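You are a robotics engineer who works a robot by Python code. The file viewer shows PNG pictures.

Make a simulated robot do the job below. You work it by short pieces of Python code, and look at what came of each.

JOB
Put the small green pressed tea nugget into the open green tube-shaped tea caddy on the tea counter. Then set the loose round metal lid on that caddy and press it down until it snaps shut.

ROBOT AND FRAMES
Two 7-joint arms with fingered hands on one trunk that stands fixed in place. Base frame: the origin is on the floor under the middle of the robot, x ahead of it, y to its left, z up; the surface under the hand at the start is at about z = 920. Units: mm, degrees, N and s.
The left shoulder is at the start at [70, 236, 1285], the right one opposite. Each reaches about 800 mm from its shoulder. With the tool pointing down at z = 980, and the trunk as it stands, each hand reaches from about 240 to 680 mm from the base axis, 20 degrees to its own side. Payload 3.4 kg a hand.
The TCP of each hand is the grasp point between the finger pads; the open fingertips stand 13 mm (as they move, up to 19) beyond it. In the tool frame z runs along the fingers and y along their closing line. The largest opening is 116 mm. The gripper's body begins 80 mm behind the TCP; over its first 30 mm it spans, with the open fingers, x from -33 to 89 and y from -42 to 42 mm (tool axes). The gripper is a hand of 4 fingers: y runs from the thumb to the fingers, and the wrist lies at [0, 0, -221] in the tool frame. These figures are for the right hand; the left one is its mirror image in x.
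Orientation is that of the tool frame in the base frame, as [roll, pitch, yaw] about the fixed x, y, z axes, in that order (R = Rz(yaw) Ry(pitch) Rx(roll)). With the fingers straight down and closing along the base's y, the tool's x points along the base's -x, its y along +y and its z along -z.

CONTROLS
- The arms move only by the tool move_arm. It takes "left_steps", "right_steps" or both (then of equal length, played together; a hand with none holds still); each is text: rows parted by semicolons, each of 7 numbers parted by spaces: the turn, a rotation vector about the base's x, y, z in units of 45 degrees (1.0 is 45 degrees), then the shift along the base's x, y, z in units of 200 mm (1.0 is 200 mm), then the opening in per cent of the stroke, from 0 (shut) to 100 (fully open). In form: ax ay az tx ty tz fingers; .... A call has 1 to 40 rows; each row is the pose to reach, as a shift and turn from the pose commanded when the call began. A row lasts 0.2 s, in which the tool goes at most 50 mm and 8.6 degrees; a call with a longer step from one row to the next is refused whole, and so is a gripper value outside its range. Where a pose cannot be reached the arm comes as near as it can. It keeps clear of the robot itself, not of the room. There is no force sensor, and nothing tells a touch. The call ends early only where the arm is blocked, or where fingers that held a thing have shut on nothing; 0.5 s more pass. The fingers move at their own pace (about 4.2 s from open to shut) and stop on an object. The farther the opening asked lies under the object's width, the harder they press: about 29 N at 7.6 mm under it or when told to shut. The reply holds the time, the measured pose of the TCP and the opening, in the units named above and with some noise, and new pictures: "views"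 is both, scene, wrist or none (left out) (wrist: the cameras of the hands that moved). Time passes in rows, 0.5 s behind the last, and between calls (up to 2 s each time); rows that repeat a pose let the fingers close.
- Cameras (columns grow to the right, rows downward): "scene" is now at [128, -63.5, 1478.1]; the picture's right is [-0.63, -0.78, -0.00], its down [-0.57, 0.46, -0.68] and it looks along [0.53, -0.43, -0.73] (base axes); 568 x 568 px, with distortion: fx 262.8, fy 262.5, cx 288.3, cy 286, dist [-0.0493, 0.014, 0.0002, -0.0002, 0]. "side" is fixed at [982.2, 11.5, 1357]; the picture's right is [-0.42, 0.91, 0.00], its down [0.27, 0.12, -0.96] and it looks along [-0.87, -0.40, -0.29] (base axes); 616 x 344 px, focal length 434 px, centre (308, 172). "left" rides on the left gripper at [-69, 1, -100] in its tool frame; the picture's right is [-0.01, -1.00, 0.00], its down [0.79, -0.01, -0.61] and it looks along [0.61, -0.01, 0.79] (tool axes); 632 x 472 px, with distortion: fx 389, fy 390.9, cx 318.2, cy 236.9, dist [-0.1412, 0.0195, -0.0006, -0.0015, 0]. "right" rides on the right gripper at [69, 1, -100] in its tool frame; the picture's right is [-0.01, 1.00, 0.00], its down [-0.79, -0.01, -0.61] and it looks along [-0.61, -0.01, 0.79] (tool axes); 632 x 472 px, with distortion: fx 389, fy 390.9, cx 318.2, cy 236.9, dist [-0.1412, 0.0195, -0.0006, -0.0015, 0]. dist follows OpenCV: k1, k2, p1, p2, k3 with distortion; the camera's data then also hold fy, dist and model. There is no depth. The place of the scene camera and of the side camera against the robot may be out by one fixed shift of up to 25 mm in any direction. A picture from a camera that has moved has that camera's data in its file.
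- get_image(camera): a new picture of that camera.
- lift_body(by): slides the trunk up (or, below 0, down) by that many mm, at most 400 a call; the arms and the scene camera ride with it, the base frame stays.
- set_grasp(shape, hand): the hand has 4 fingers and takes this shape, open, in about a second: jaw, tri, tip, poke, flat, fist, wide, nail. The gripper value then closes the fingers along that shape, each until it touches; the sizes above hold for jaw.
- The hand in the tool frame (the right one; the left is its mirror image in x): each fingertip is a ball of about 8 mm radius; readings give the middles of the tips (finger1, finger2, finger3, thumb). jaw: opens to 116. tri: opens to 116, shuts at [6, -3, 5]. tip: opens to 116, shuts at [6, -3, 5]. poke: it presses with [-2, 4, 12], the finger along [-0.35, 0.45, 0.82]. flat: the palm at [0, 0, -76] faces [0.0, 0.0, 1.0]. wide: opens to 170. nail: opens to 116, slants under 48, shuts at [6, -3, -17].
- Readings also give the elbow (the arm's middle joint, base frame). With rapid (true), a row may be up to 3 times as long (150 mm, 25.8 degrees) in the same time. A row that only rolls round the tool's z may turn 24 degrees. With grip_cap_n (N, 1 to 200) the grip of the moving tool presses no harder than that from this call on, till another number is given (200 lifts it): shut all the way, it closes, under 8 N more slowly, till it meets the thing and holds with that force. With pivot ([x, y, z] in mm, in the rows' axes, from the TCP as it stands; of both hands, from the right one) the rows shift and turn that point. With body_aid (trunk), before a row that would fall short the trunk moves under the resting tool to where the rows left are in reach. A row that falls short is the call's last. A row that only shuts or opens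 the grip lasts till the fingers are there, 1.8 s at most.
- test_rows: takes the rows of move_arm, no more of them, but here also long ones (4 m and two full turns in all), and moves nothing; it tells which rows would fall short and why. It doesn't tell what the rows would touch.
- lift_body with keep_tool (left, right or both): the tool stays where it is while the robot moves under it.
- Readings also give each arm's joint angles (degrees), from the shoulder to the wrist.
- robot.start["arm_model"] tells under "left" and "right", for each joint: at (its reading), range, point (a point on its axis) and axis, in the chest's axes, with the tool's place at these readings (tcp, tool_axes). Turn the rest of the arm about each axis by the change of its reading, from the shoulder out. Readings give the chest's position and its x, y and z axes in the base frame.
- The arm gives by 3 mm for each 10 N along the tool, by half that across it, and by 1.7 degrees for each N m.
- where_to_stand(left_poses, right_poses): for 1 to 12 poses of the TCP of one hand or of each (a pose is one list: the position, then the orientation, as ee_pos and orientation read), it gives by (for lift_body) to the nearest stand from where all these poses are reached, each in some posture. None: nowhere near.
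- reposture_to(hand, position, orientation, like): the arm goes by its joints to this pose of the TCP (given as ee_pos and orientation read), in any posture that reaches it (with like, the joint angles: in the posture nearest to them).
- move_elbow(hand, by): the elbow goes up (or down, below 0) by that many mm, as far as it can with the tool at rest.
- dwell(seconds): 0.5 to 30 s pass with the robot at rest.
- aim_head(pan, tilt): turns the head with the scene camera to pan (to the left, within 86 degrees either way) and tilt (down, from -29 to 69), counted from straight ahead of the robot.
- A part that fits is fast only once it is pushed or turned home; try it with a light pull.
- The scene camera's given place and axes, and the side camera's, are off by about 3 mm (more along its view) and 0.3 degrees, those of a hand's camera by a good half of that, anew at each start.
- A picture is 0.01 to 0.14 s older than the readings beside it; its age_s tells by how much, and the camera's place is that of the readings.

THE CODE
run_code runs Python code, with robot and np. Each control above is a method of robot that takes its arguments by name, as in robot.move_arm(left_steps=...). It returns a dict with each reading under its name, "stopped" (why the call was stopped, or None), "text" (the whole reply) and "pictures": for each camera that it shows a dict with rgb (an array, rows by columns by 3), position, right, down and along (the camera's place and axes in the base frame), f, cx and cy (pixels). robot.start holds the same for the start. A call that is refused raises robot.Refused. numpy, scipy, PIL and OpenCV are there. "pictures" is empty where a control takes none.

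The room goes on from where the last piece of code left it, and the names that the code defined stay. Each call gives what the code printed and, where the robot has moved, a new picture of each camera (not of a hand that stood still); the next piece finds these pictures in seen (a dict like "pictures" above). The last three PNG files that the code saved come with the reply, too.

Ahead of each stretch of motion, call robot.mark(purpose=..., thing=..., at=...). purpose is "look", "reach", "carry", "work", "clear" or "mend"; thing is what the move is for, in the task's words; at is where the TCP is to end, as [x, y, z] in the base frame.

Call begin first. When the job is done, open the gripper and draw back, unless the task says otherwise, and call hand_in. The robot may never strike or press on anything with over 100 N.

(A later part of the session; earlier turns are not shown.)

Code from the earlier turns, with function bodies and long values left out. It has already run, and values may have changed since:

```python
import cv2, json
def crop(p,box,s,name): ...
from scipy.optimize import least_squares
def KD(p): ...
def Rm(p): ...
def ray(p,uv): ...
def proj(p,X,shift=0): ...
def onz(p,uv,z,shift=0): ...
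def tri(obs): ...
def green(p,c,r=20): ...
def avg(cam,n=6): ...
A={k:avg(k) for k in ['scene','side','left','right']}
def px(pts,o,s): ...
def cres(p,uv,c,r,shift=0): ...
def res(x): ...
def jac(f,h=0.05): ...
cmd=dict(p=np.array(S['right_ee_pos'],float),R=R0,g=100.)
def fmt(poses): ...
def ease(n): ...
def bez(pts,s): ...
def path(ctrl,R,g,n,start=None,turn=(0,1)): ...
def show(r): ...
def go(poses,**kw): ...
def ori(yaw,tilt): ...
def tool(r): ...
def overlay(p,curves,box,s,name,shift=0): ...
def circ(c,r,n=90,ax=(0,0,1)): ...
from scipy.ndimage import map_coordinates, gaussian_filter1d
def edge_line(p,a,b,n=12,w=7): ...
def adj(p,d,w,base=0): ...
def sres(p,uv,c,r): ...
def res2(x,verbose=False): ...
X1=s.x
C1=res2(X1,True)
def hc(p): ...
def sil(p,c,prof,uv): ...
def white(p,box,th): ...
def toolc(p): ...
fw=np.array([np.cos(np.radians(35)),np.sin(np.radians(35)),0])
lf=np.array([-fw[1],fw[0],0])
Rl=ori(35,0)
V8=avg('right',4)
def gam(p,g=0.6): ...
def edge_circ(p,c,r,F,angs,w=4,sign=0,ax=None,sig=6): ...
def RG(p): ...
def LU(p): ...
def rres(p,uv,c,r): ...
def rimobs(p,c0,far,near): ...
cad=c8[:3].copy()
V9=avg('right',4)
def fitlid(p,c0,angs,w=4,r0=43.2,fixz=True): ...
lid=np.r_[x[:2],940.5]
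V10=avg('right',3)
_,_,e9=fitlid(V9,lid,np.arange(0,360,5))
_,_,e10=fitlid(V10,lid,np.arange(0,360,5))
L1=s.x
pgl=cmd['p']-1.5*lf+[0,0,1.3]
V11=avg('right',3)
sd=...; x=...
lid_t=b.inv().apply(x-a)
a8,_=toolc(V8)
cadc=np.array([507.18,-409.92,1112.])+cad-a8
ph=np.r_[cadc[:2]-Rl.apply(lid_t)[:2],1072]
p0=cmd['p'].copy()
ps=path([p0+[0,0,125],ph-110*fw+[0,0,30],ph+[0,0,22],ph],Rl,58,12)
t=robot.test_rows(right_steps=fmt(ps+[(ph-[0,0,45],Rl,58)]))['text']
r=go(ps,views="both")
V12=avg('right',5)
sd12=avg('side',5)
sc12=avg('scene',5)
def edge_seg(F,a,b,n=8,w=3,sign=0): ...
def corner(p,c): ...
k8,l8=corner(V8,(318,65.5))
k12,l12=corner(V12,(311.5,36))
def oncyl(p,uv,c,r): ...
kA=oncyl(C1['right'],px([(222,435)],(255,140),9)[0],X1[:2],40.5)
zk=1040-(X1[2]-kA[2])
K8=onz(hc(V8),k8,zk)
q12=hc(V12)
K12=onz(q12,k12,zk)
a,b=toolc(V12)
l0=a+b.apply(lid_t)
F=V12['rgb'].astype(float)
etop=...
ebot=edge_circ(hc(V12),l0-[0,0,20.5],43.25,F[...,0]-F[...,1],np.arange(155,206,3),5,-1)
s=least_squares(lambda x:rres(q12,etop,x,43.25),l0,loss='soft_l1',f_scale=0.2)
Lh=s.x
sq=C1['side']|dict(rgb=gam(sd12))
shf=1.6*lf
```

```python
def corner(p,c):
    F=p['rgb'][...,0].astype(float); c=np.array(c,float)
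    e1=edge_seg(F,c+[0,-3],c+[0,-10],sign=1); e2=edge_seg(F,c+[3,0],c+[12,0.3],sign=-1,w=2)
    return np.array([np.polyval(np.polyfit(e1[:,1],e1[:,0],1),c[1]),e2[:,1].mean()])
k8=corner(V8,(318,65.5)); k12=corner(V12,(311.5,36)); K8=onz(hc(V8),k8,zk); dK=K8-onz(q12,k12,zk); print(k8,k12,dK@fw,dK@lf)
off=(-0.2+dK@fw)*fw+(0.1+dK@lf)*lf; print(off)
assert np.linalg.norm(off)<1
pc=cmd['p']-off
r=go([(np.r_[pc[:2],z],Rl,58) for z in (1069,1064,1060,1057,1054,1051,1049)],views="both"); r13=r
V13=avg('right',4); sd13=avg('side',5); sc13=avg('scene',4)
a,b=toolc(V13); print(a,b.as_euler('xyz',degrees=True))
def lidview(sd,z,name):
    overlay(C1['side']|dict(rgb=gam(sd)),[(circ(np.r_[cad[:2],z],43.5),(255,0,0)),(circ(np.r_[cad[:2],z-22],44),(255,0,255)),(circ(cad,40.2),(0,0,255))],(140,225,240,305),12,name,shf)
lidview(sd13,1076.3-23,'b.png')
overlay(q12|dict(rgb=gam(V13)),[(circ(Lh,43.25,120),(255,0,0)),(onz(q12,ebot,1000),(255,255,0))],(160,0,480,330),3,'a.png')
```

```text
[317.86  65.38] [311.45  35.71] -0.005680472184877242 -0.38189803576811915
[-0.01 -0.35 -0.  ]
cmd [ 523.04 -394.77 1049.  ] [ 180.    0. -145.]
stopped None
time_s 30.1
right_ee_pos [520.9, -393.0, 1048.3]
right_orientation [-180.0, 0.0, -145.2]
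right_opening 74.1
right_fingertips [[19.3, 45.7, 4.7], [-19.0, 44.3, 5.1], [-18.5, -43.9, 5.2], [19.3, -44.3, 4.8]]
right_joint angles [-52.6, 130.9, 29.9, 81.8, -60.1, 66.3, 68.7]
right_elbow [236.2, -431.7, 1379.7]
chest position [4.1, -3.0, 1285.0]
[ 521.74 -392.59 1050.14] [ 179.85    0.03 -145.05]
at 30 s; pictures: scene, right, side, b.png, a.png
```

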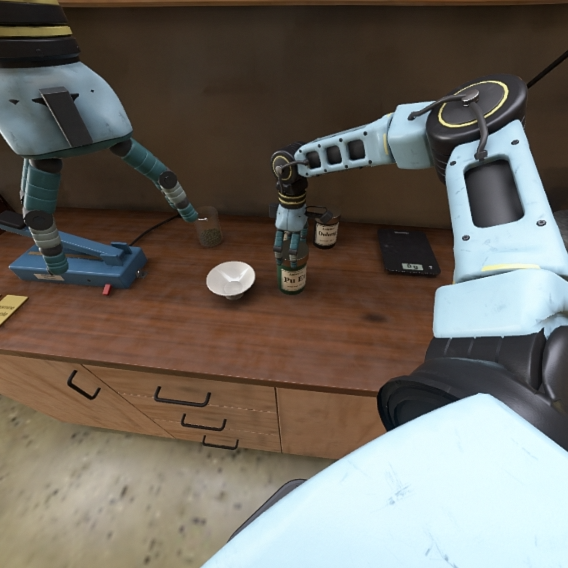

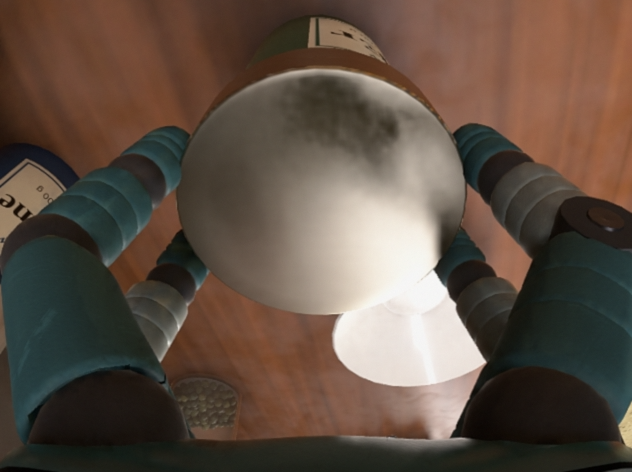

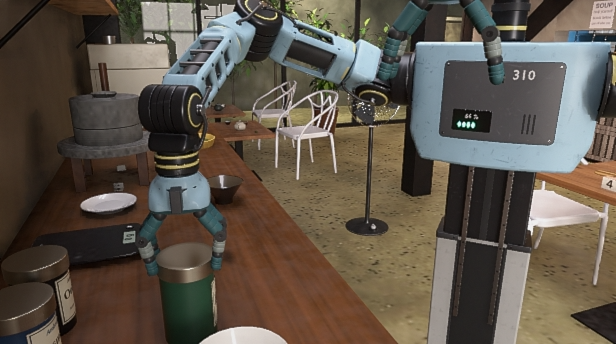

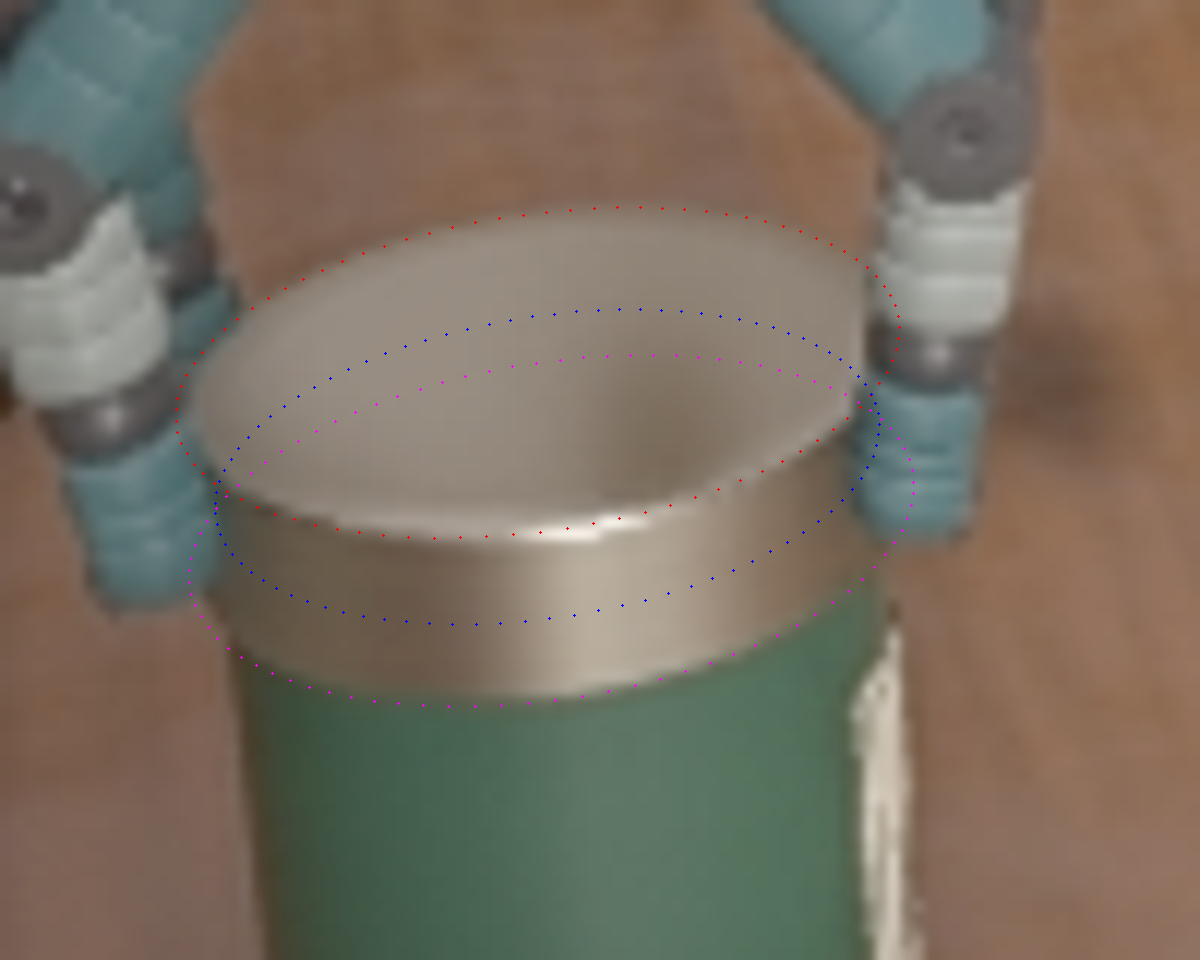

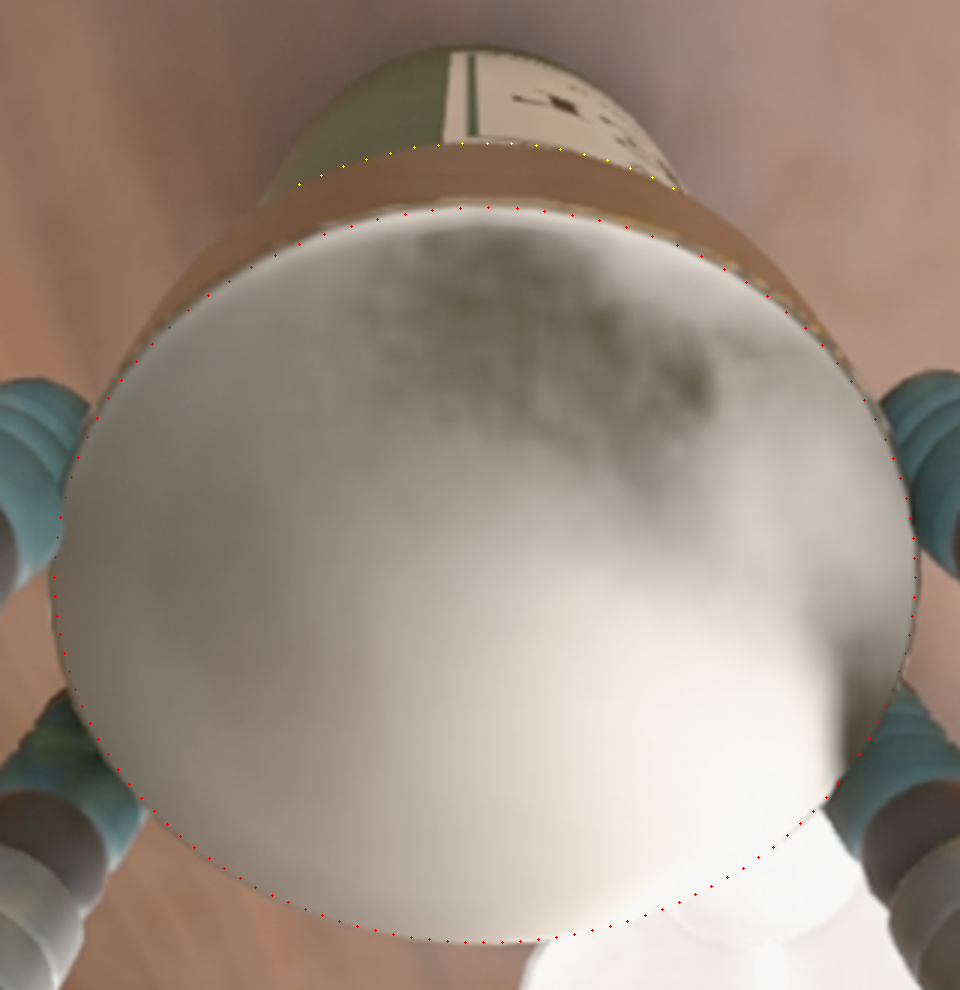

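```python
sideq=dict(C1['side']); sideq['position']=sideq['position']+shf
def lidz(sd,z0):
    F=sd['rgb'].astype(float); q_=sideq|dict(rgb=sd['rgb'])
    eb=edge_circ(q_,np.r_[cad[:2],z0-22],44,(F[...,0]-F[...,1])/(F[...,0]+F[...,1]+10),np.arange(-10,91,5),6,-1)
    zb=[oncyl(q_,u,cad,44)[2] for u in eb]
    et=edge_circ(q_,np.r_[cad[:2],z0],43.5,F[...,2],np.arange(180,261,5),6,-1)
    s=least_squares(lambda x:rres(q_,et,np.r_[cad[:2],x],43.5),[z0],loss='soft_l1')
    return np.round([s.x[0],np.median(zb),np.mean(zb[:5]),np.mean(zb[-5:])],2)
print(lidz(sd12,1076),lidz(sd13,1053))
pc=cmd['p']-0.5*lf
robot.mark(purpose="work",thing="loose round metal lid",at=[round(pc[0]),round(pc[1]),1031])
r=go([(np.r_[pc[:2],z],Rl,56) for z in (1047,1044,1041,1038,1035.5,1033,1031)],views="both",grip_cap_n=35); r14=r
V14=avg('right',4); sd14=avg('side',5); sc14=avg('scene',4)
a,b=toolc(V14); print(a,b.as_euler('xyz',degrees=True)); print(lidz(sd14,1045))
lidview(sd14,1043,'b.png')
overlay(q12|dict(rgb=gam(V14)),[(circ(Lh,43.25,120),(255,0,0)),(onz(q12,ebot,1000),(255,255,0))],(160,0,480,330),3,'a.png')
```

```text
[1076.97 1051.89 1048.   1066.89] [1052.83 1031.03 1030.92 1042.74]
cmd [ 523.33 -395.18 1031.  ] [ 180.    0. -145.]
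stopped None
time_s 32.2
right_ee_pos [521.3, -394.0, 1037.8]
right_orientation [179.9, 0.3, -145.0]
right_opening 72.4
right_fingertips [[19.3, 45.7, 4.7], [-19.0, 44.3, 5.1], [-19.2, -43.1, 4.9], [18.8, -44.4, 4.6]]
right_joint angles [-54.9, 131.3, 30.0, 80.4, -59.6, 64.7, 67.8]
right_elbow [241.0, -431.2, 1375.4]
chest position [1.7, -0.3, 1285.0]
[ 522.15 -392.99 1038.66] [ 179.83    0.14 -144.88]
[1042.3  1020.75 1020.43 1035.79]
at 32 s; pictures: scene, right, side, b.png, a.png
```

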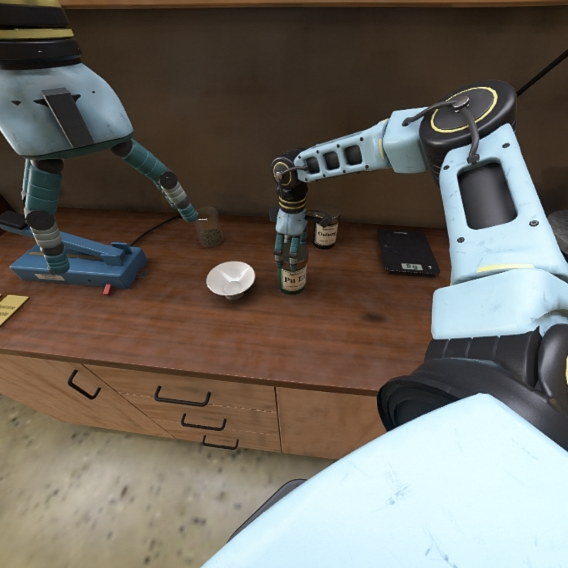

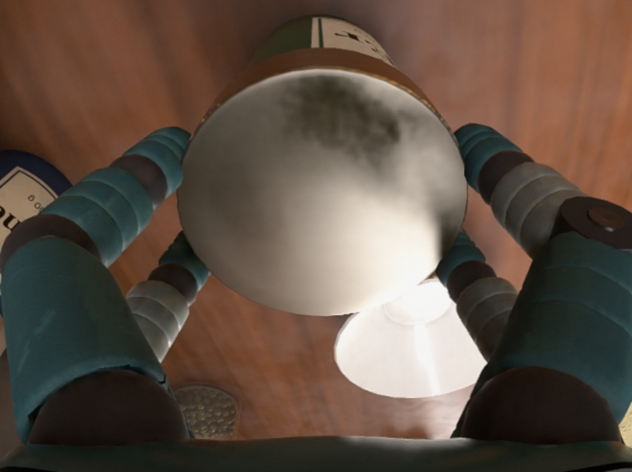

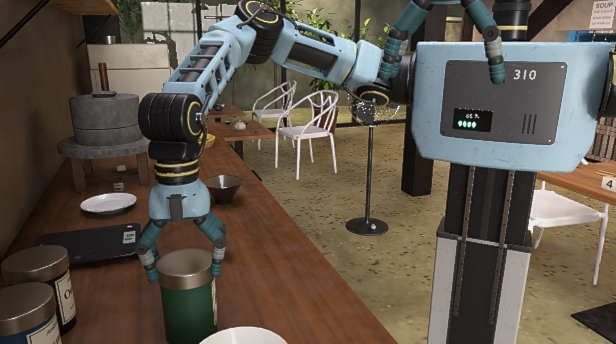

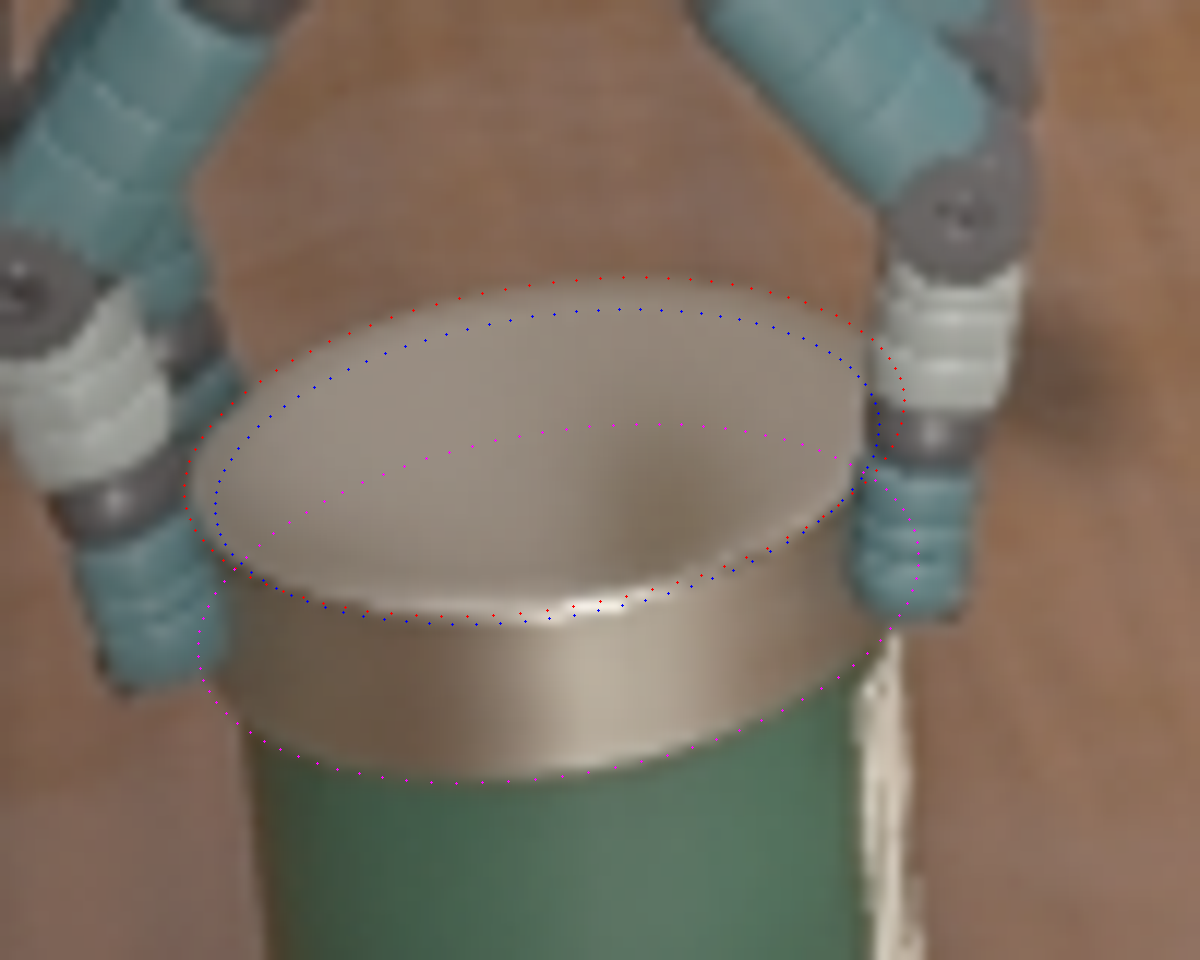

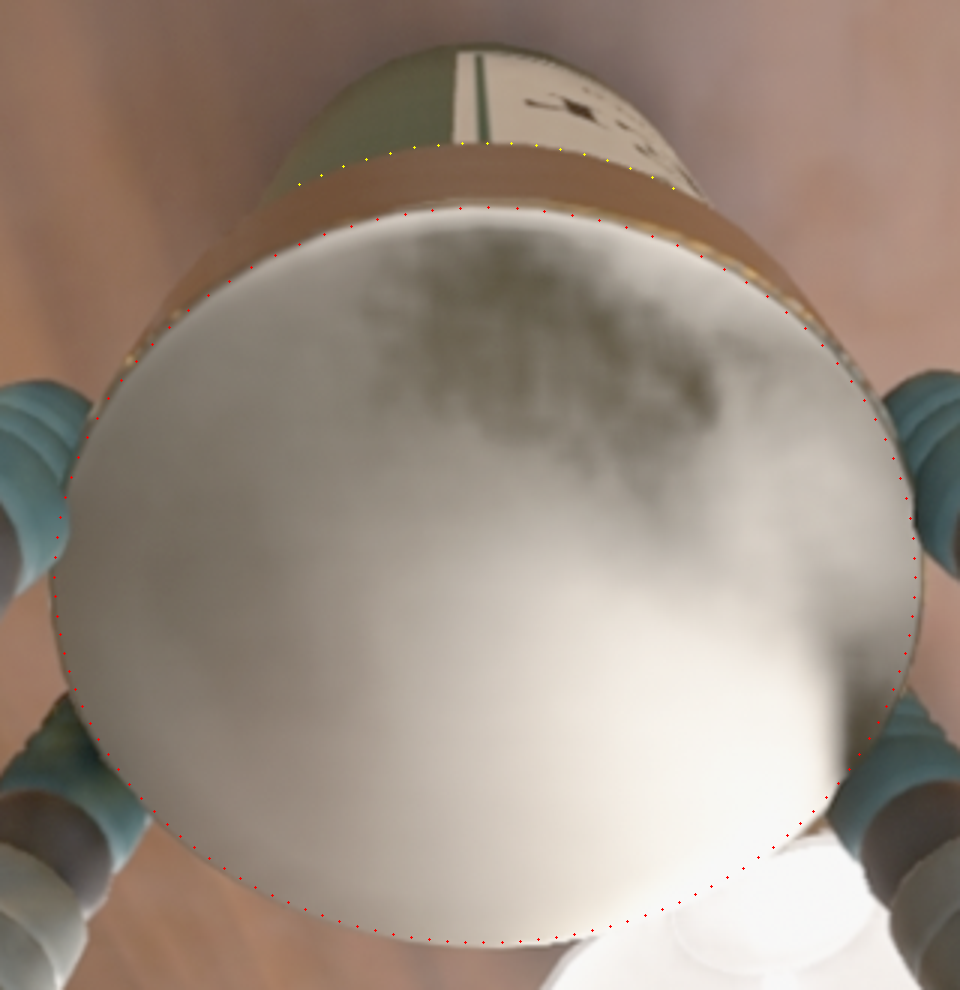

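```python
pc=cmd['p'].copy()
robot.mark(purpose="work",thing="loose round metal lid",at=[round(pc[0]),round(pc[1]),1043])
r=go([(np.r_[pc[:2],z],Rl,56) for z in (1028.5,1026,1026,1026,1031,1036,1039,1041.5,1043.5)],views="both"); r15=r
V15=avg('right',4); sd15=avg('side',6); sc15=avg('scene',5)
a,b=toolc(V15); print(a,b.as_euler('xyz',degrees=True)); print(lidz(sd15,1047))
def shiftof(p,q_,box,m=6,s=8):
    f=lambda im,b: cv2.resize(im[b[1]:b[3],b[0]:b[2]].astype(np.float32),None,fx=s,fy=s,interpolation=cv2.INTER_CUBIC)
    R=cv2.matchTemplate(f(q_['rgb'],(box[0]-m,box[1]-m,box[2]+m,box[3]+m)),f(p['rgb'],box),cv2.TM_CCOEFF_NORMED)
    _,v,_,l=cv2.minMaxLoc(R); return np.array(l)/s-m,round(v,3)
print('side label',shiftof(sd14,sd15,(205,295,222,331)),'scene label',shiftof(sc14,sc15,(281,274,305,292)),'scene bowl',shiftof(sc14,sc15,(205,258,258,300)),'hand label',shiftof(V14,V15,(305,12,375,44)))
im=np.hstack([gam(sd14)[235:344,145:235],gam(sd15)[235:344,145:235]]); crop(im,(0,0,180,109),7,'a.png')
```

```text
cmd [ 523.33 -395.18 1043.5 ] [ 180.    0. -145.]
stopped None
time_s 34.6
right_ee_pos [521.9, -393.0, 1043.1]
right_orientation [179.8, 0.0, -145.1]
right_opening 71.8
right_fingertips [[18.4, 44.9, 4.6], [-19.5, 43.9, 5.0], [-19.2, -43.1, 4.9], [19.6, -44.0, 4.2]]
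right_joint angles [-53.2, 131.2, 29.4, 81.5, -59.7, 65.4, 68.4]
right_elbow [237.2, -435.0, 1380.2]
chest position [3.9, -2.3, 1285.2]
[ 522.09 -392.14 1045.33] [ 179.84    0.02 -145.01]
[1047.91 1025.98 1025.66 1038.81]
side label (array([-1., -2.]), 0.982) scene label (array([ 0.38, -1.25]), 0.953) scene bowl (array([0.  , 0.12]), 0.998) hand label (array([-1.  , -0.75]), 0.99)
at 35 s; pictures: scene, right, side, a.png
```

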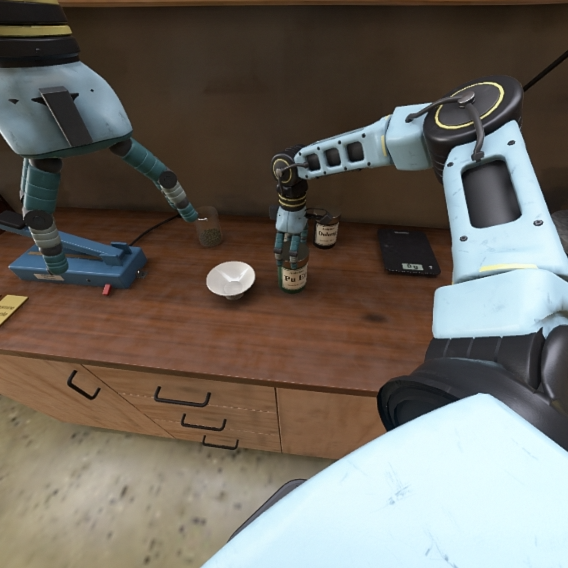

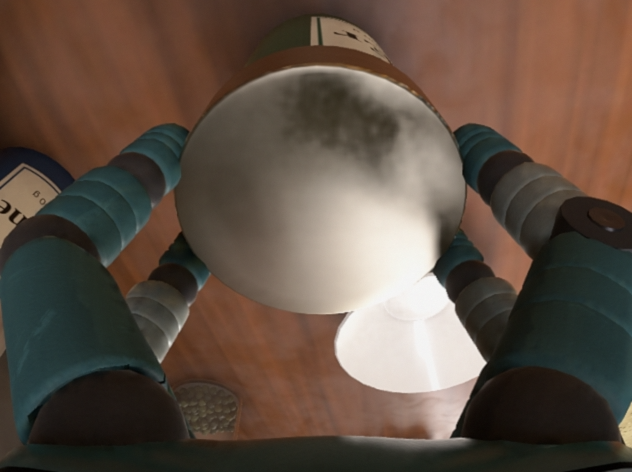

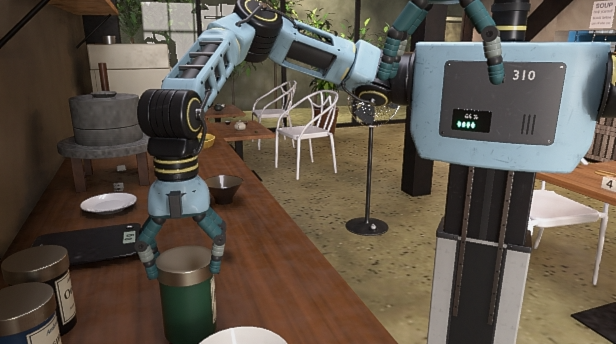

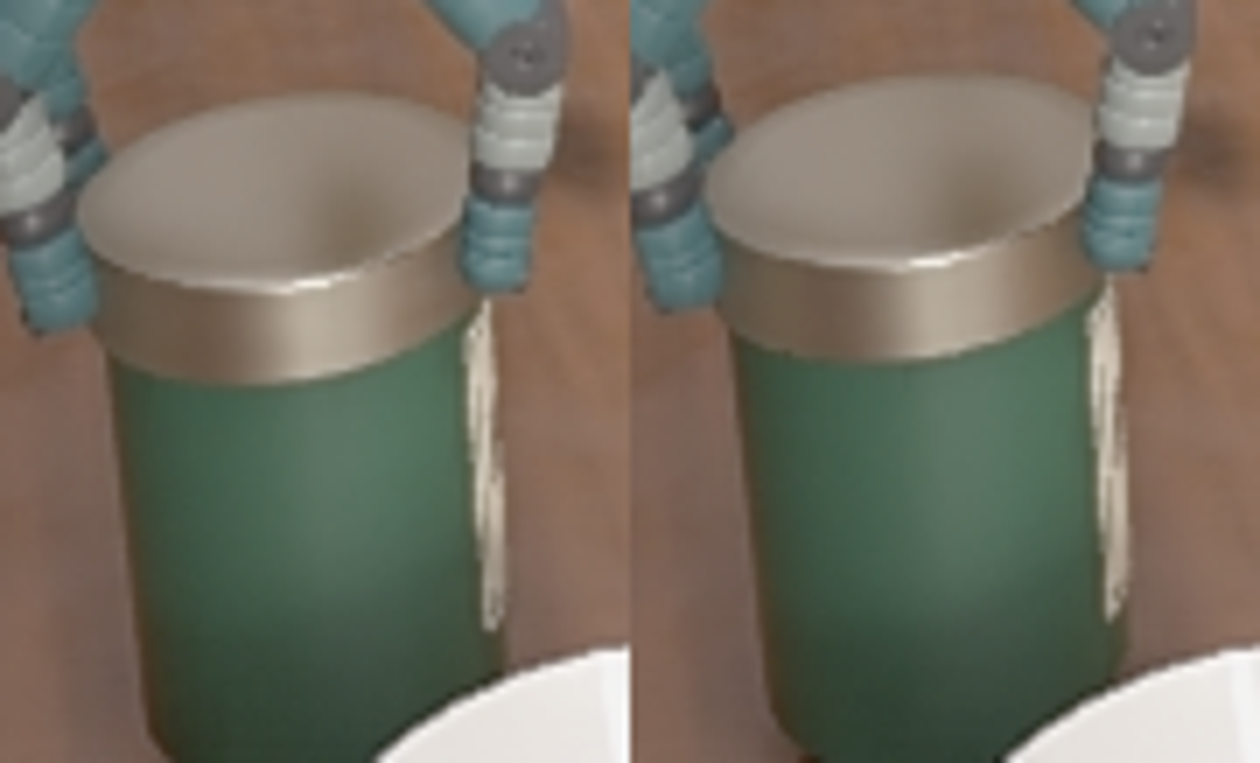

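```python
robot.mark(purpose="carry",thing="green tube-shaped tea caddy",at=[round(pc[0]),round(pc[1]),1037])
r=go([(np.r_[pc[:2],z],Rl,56) for z in (1041,1038.5,1036.5)],views="none")
pe=np.r_[pc[:2]-70*fw[:2],1170]
robot.mark(purpose="clear",thing="loose round metal lid",at=pe.round().tolist())
p0=cmd['p'].copy()
ps=[(p0,Rl,88),(p0,Rl,88)]+path([p0+[0,0,90],pe],Rl,100,8)
t=robot.test_rows(right_steps=fmt(ps))['text']; print(t)
assert t.startswith('every')
r=go(ps,views="both"); r16=r
V16=avg('right',4); sd16=avg('side',6); sc16=avg('scene',5)
print(lidz(sd16,1043))
print('side label',shiftof(sd14,sd16,(205,295,222,331)),'scene label',shiftof(A['scene'],sc16,(281,274,305,292)))
for n,bx in dict(bowl=(205,258,258,300),glass=(198,222,224,250),scale=(378,228,440,278),sealer=(75,245,150,295),oolong=(314,222,338,250)).items(): print(n,shiftof(A['scene'],sc16,bx))
lidview(sd16,1042.7,'b.png'); crop(gam(V16),(200,90,440,330),4,'a.png'); crop(gam(sc16),(190,190,410,370),5,'c.png')
```

```text
cmd [ 523.33 -395.18 1036.5 ] [ 180.    0. -145.]
stopped None
time_s 35.7
right_ee_pos [523.4, -393.8, 1038.4]
right_orientation [179.9, 0.0, -145.1]
right_opening 71.8
right_fingertips [[18.4, 44.9, 4.6], [-19.5, 43.9, 5.0], [-19.2, -43.1, 4.9], [19.6, -44.0, 4.2]]
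right_joint angles [-54.1, 131.4, 29.4, 81.2, -59.6, 64.6, 68.2]
right_elbow [236.8, -431.6, 1377.8]
chest position [2.8, -1.9, 1286.0]
every row is in reach
right fingertips at the last pose, as now bent (base frame): [[423.0, -408.0, 1165.0], [456.0, -388.0, 1165.0], [505.0, -458.0, 1165.0], [473.0, -481.0, 1166.0]]
cmd [ 465.99 -435.33 1170.  ] [ 180.    0. -145.]
stopped None
time_s 39.2
right_ee_pos [464.7, -435.1, 1170.4]
right_orientation [180.0, 0.2, -145.0]
right_opening 114.3
right_fingertips [[18.8, 66.3, 4.3], [-19.2, 65.2, 4.8], [-18.7, -65.5, 4.5], [19.1, -66.3, 3.2]]
right_joint angles [-26.6, 119.6, 24.9, 89.3, -63.7, 85.5, 66.5]
right_elbow [158.0, -465.3, 1405.0]
chest position [2.9, -2.1, 1285.7]
code30:16: RuntimeWarning: invalid value encountered in sqrt
  return o+d*(-B_-np.sqrt(B_*B_-A_*C_))/A_
[1042.99     nan 1020.76     nan]
side label (array([-1.  ,  0.25]), 0.99) scene label (array([0.62, 0.88]), 0.976)
bowl (array([0.25, 0.12]), 0.997)
glass (array([0.12, 0.  ]), 0.985)
scale (array([0.12, 0.  ]), 0.988)
sealer (array([0., 0.]), 0.996)
oolong (array([0.12, 0.12]), 0.926)
at 39 s; pictures: scene, right, side, b.png, a.png, c.png
```

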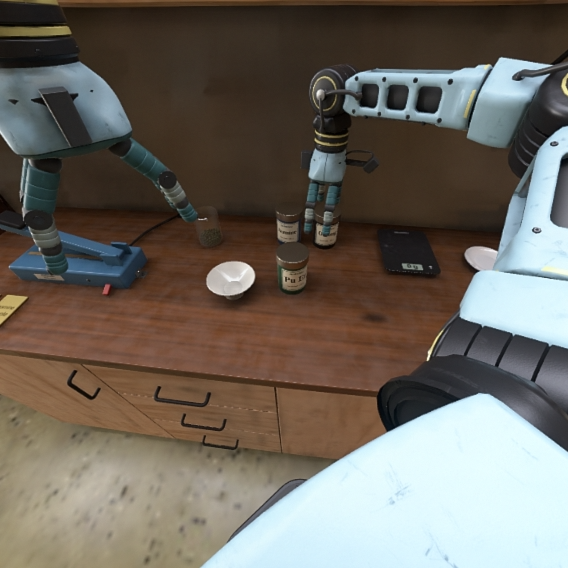

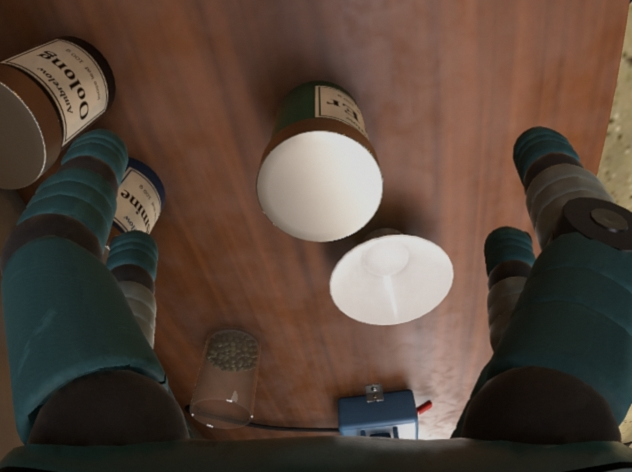

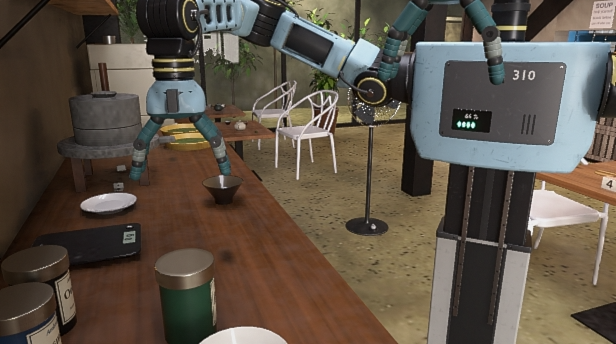

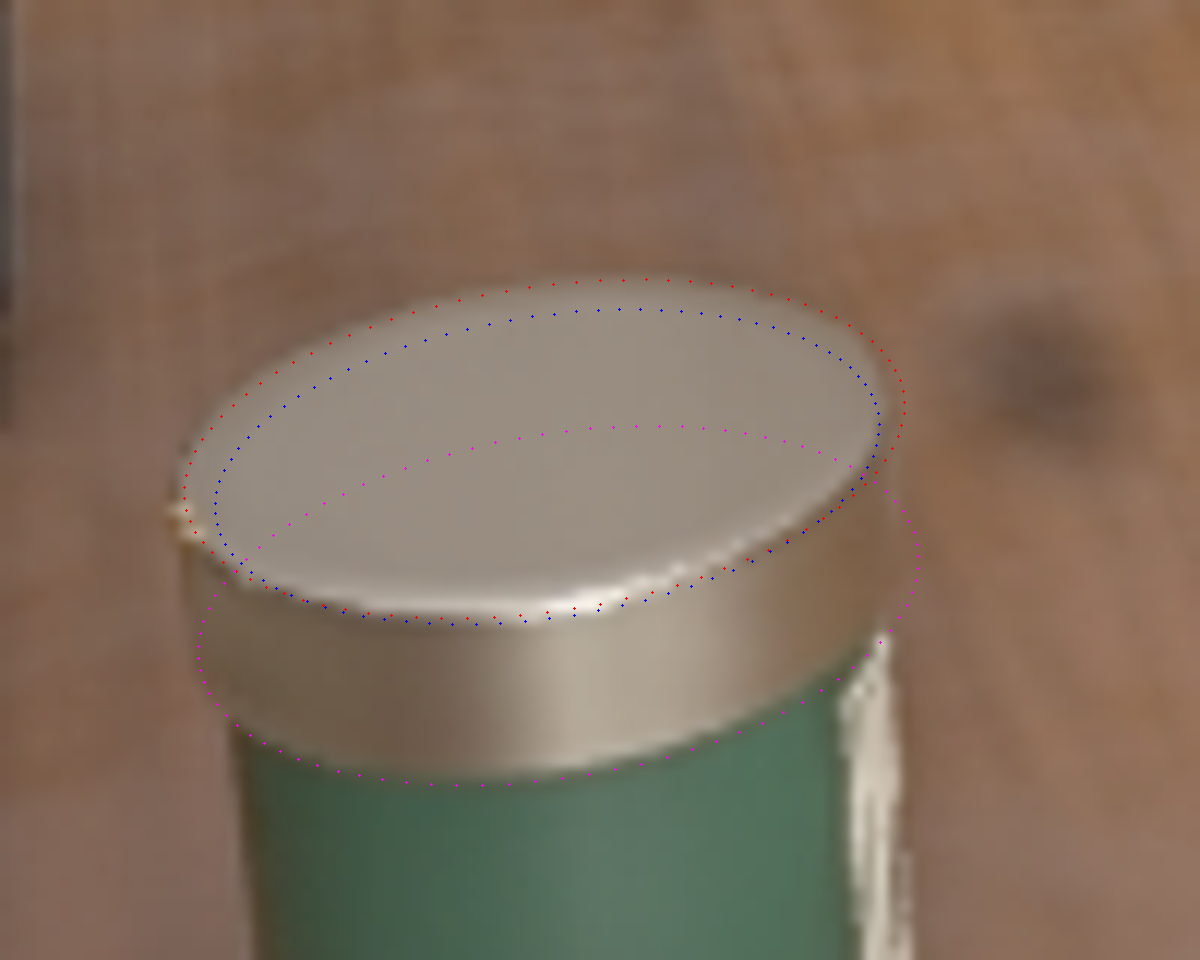

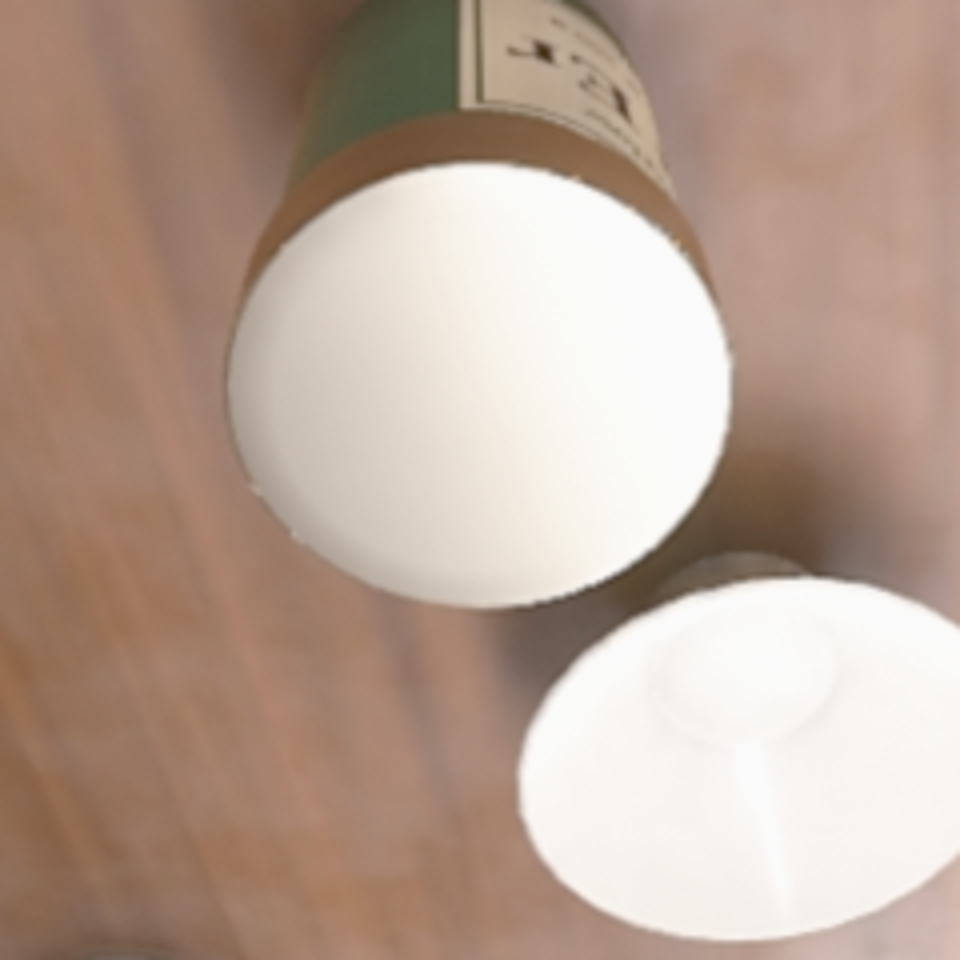

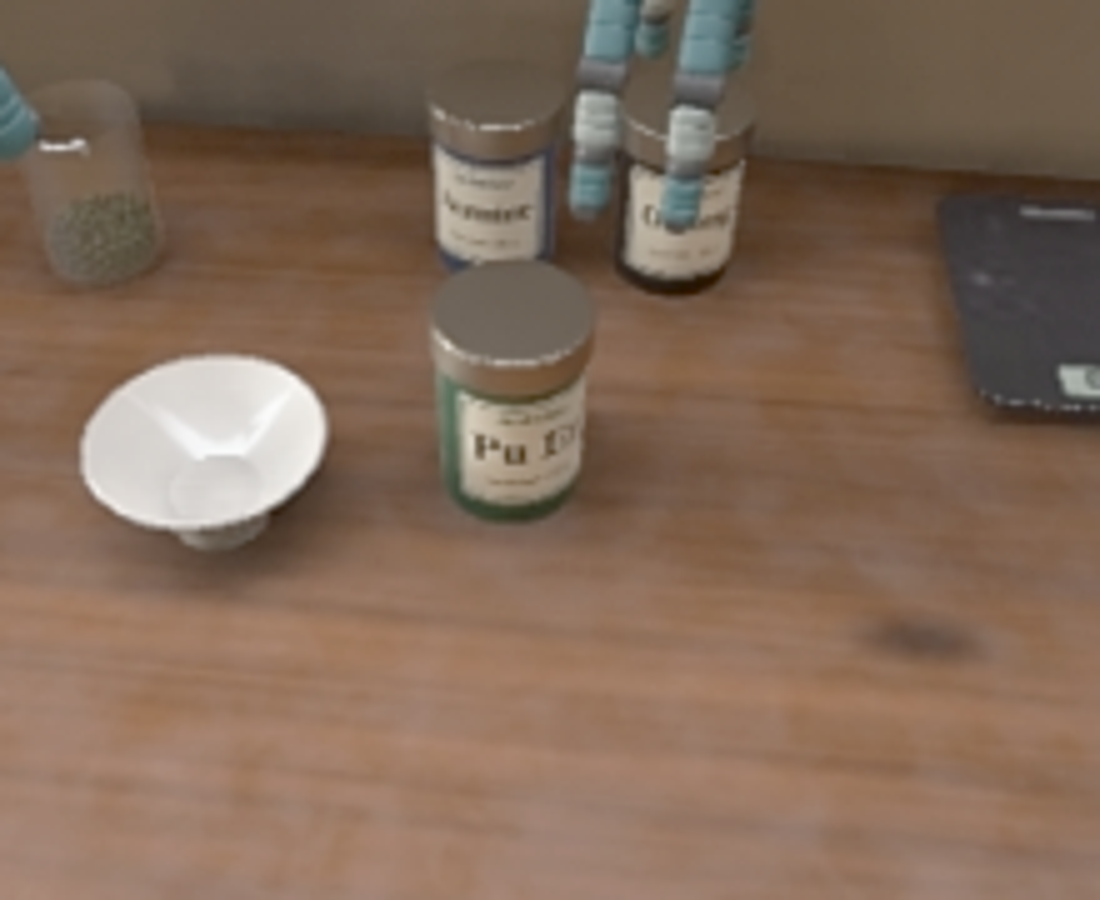

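Request:
hand_in()

```text
Handed in.
```

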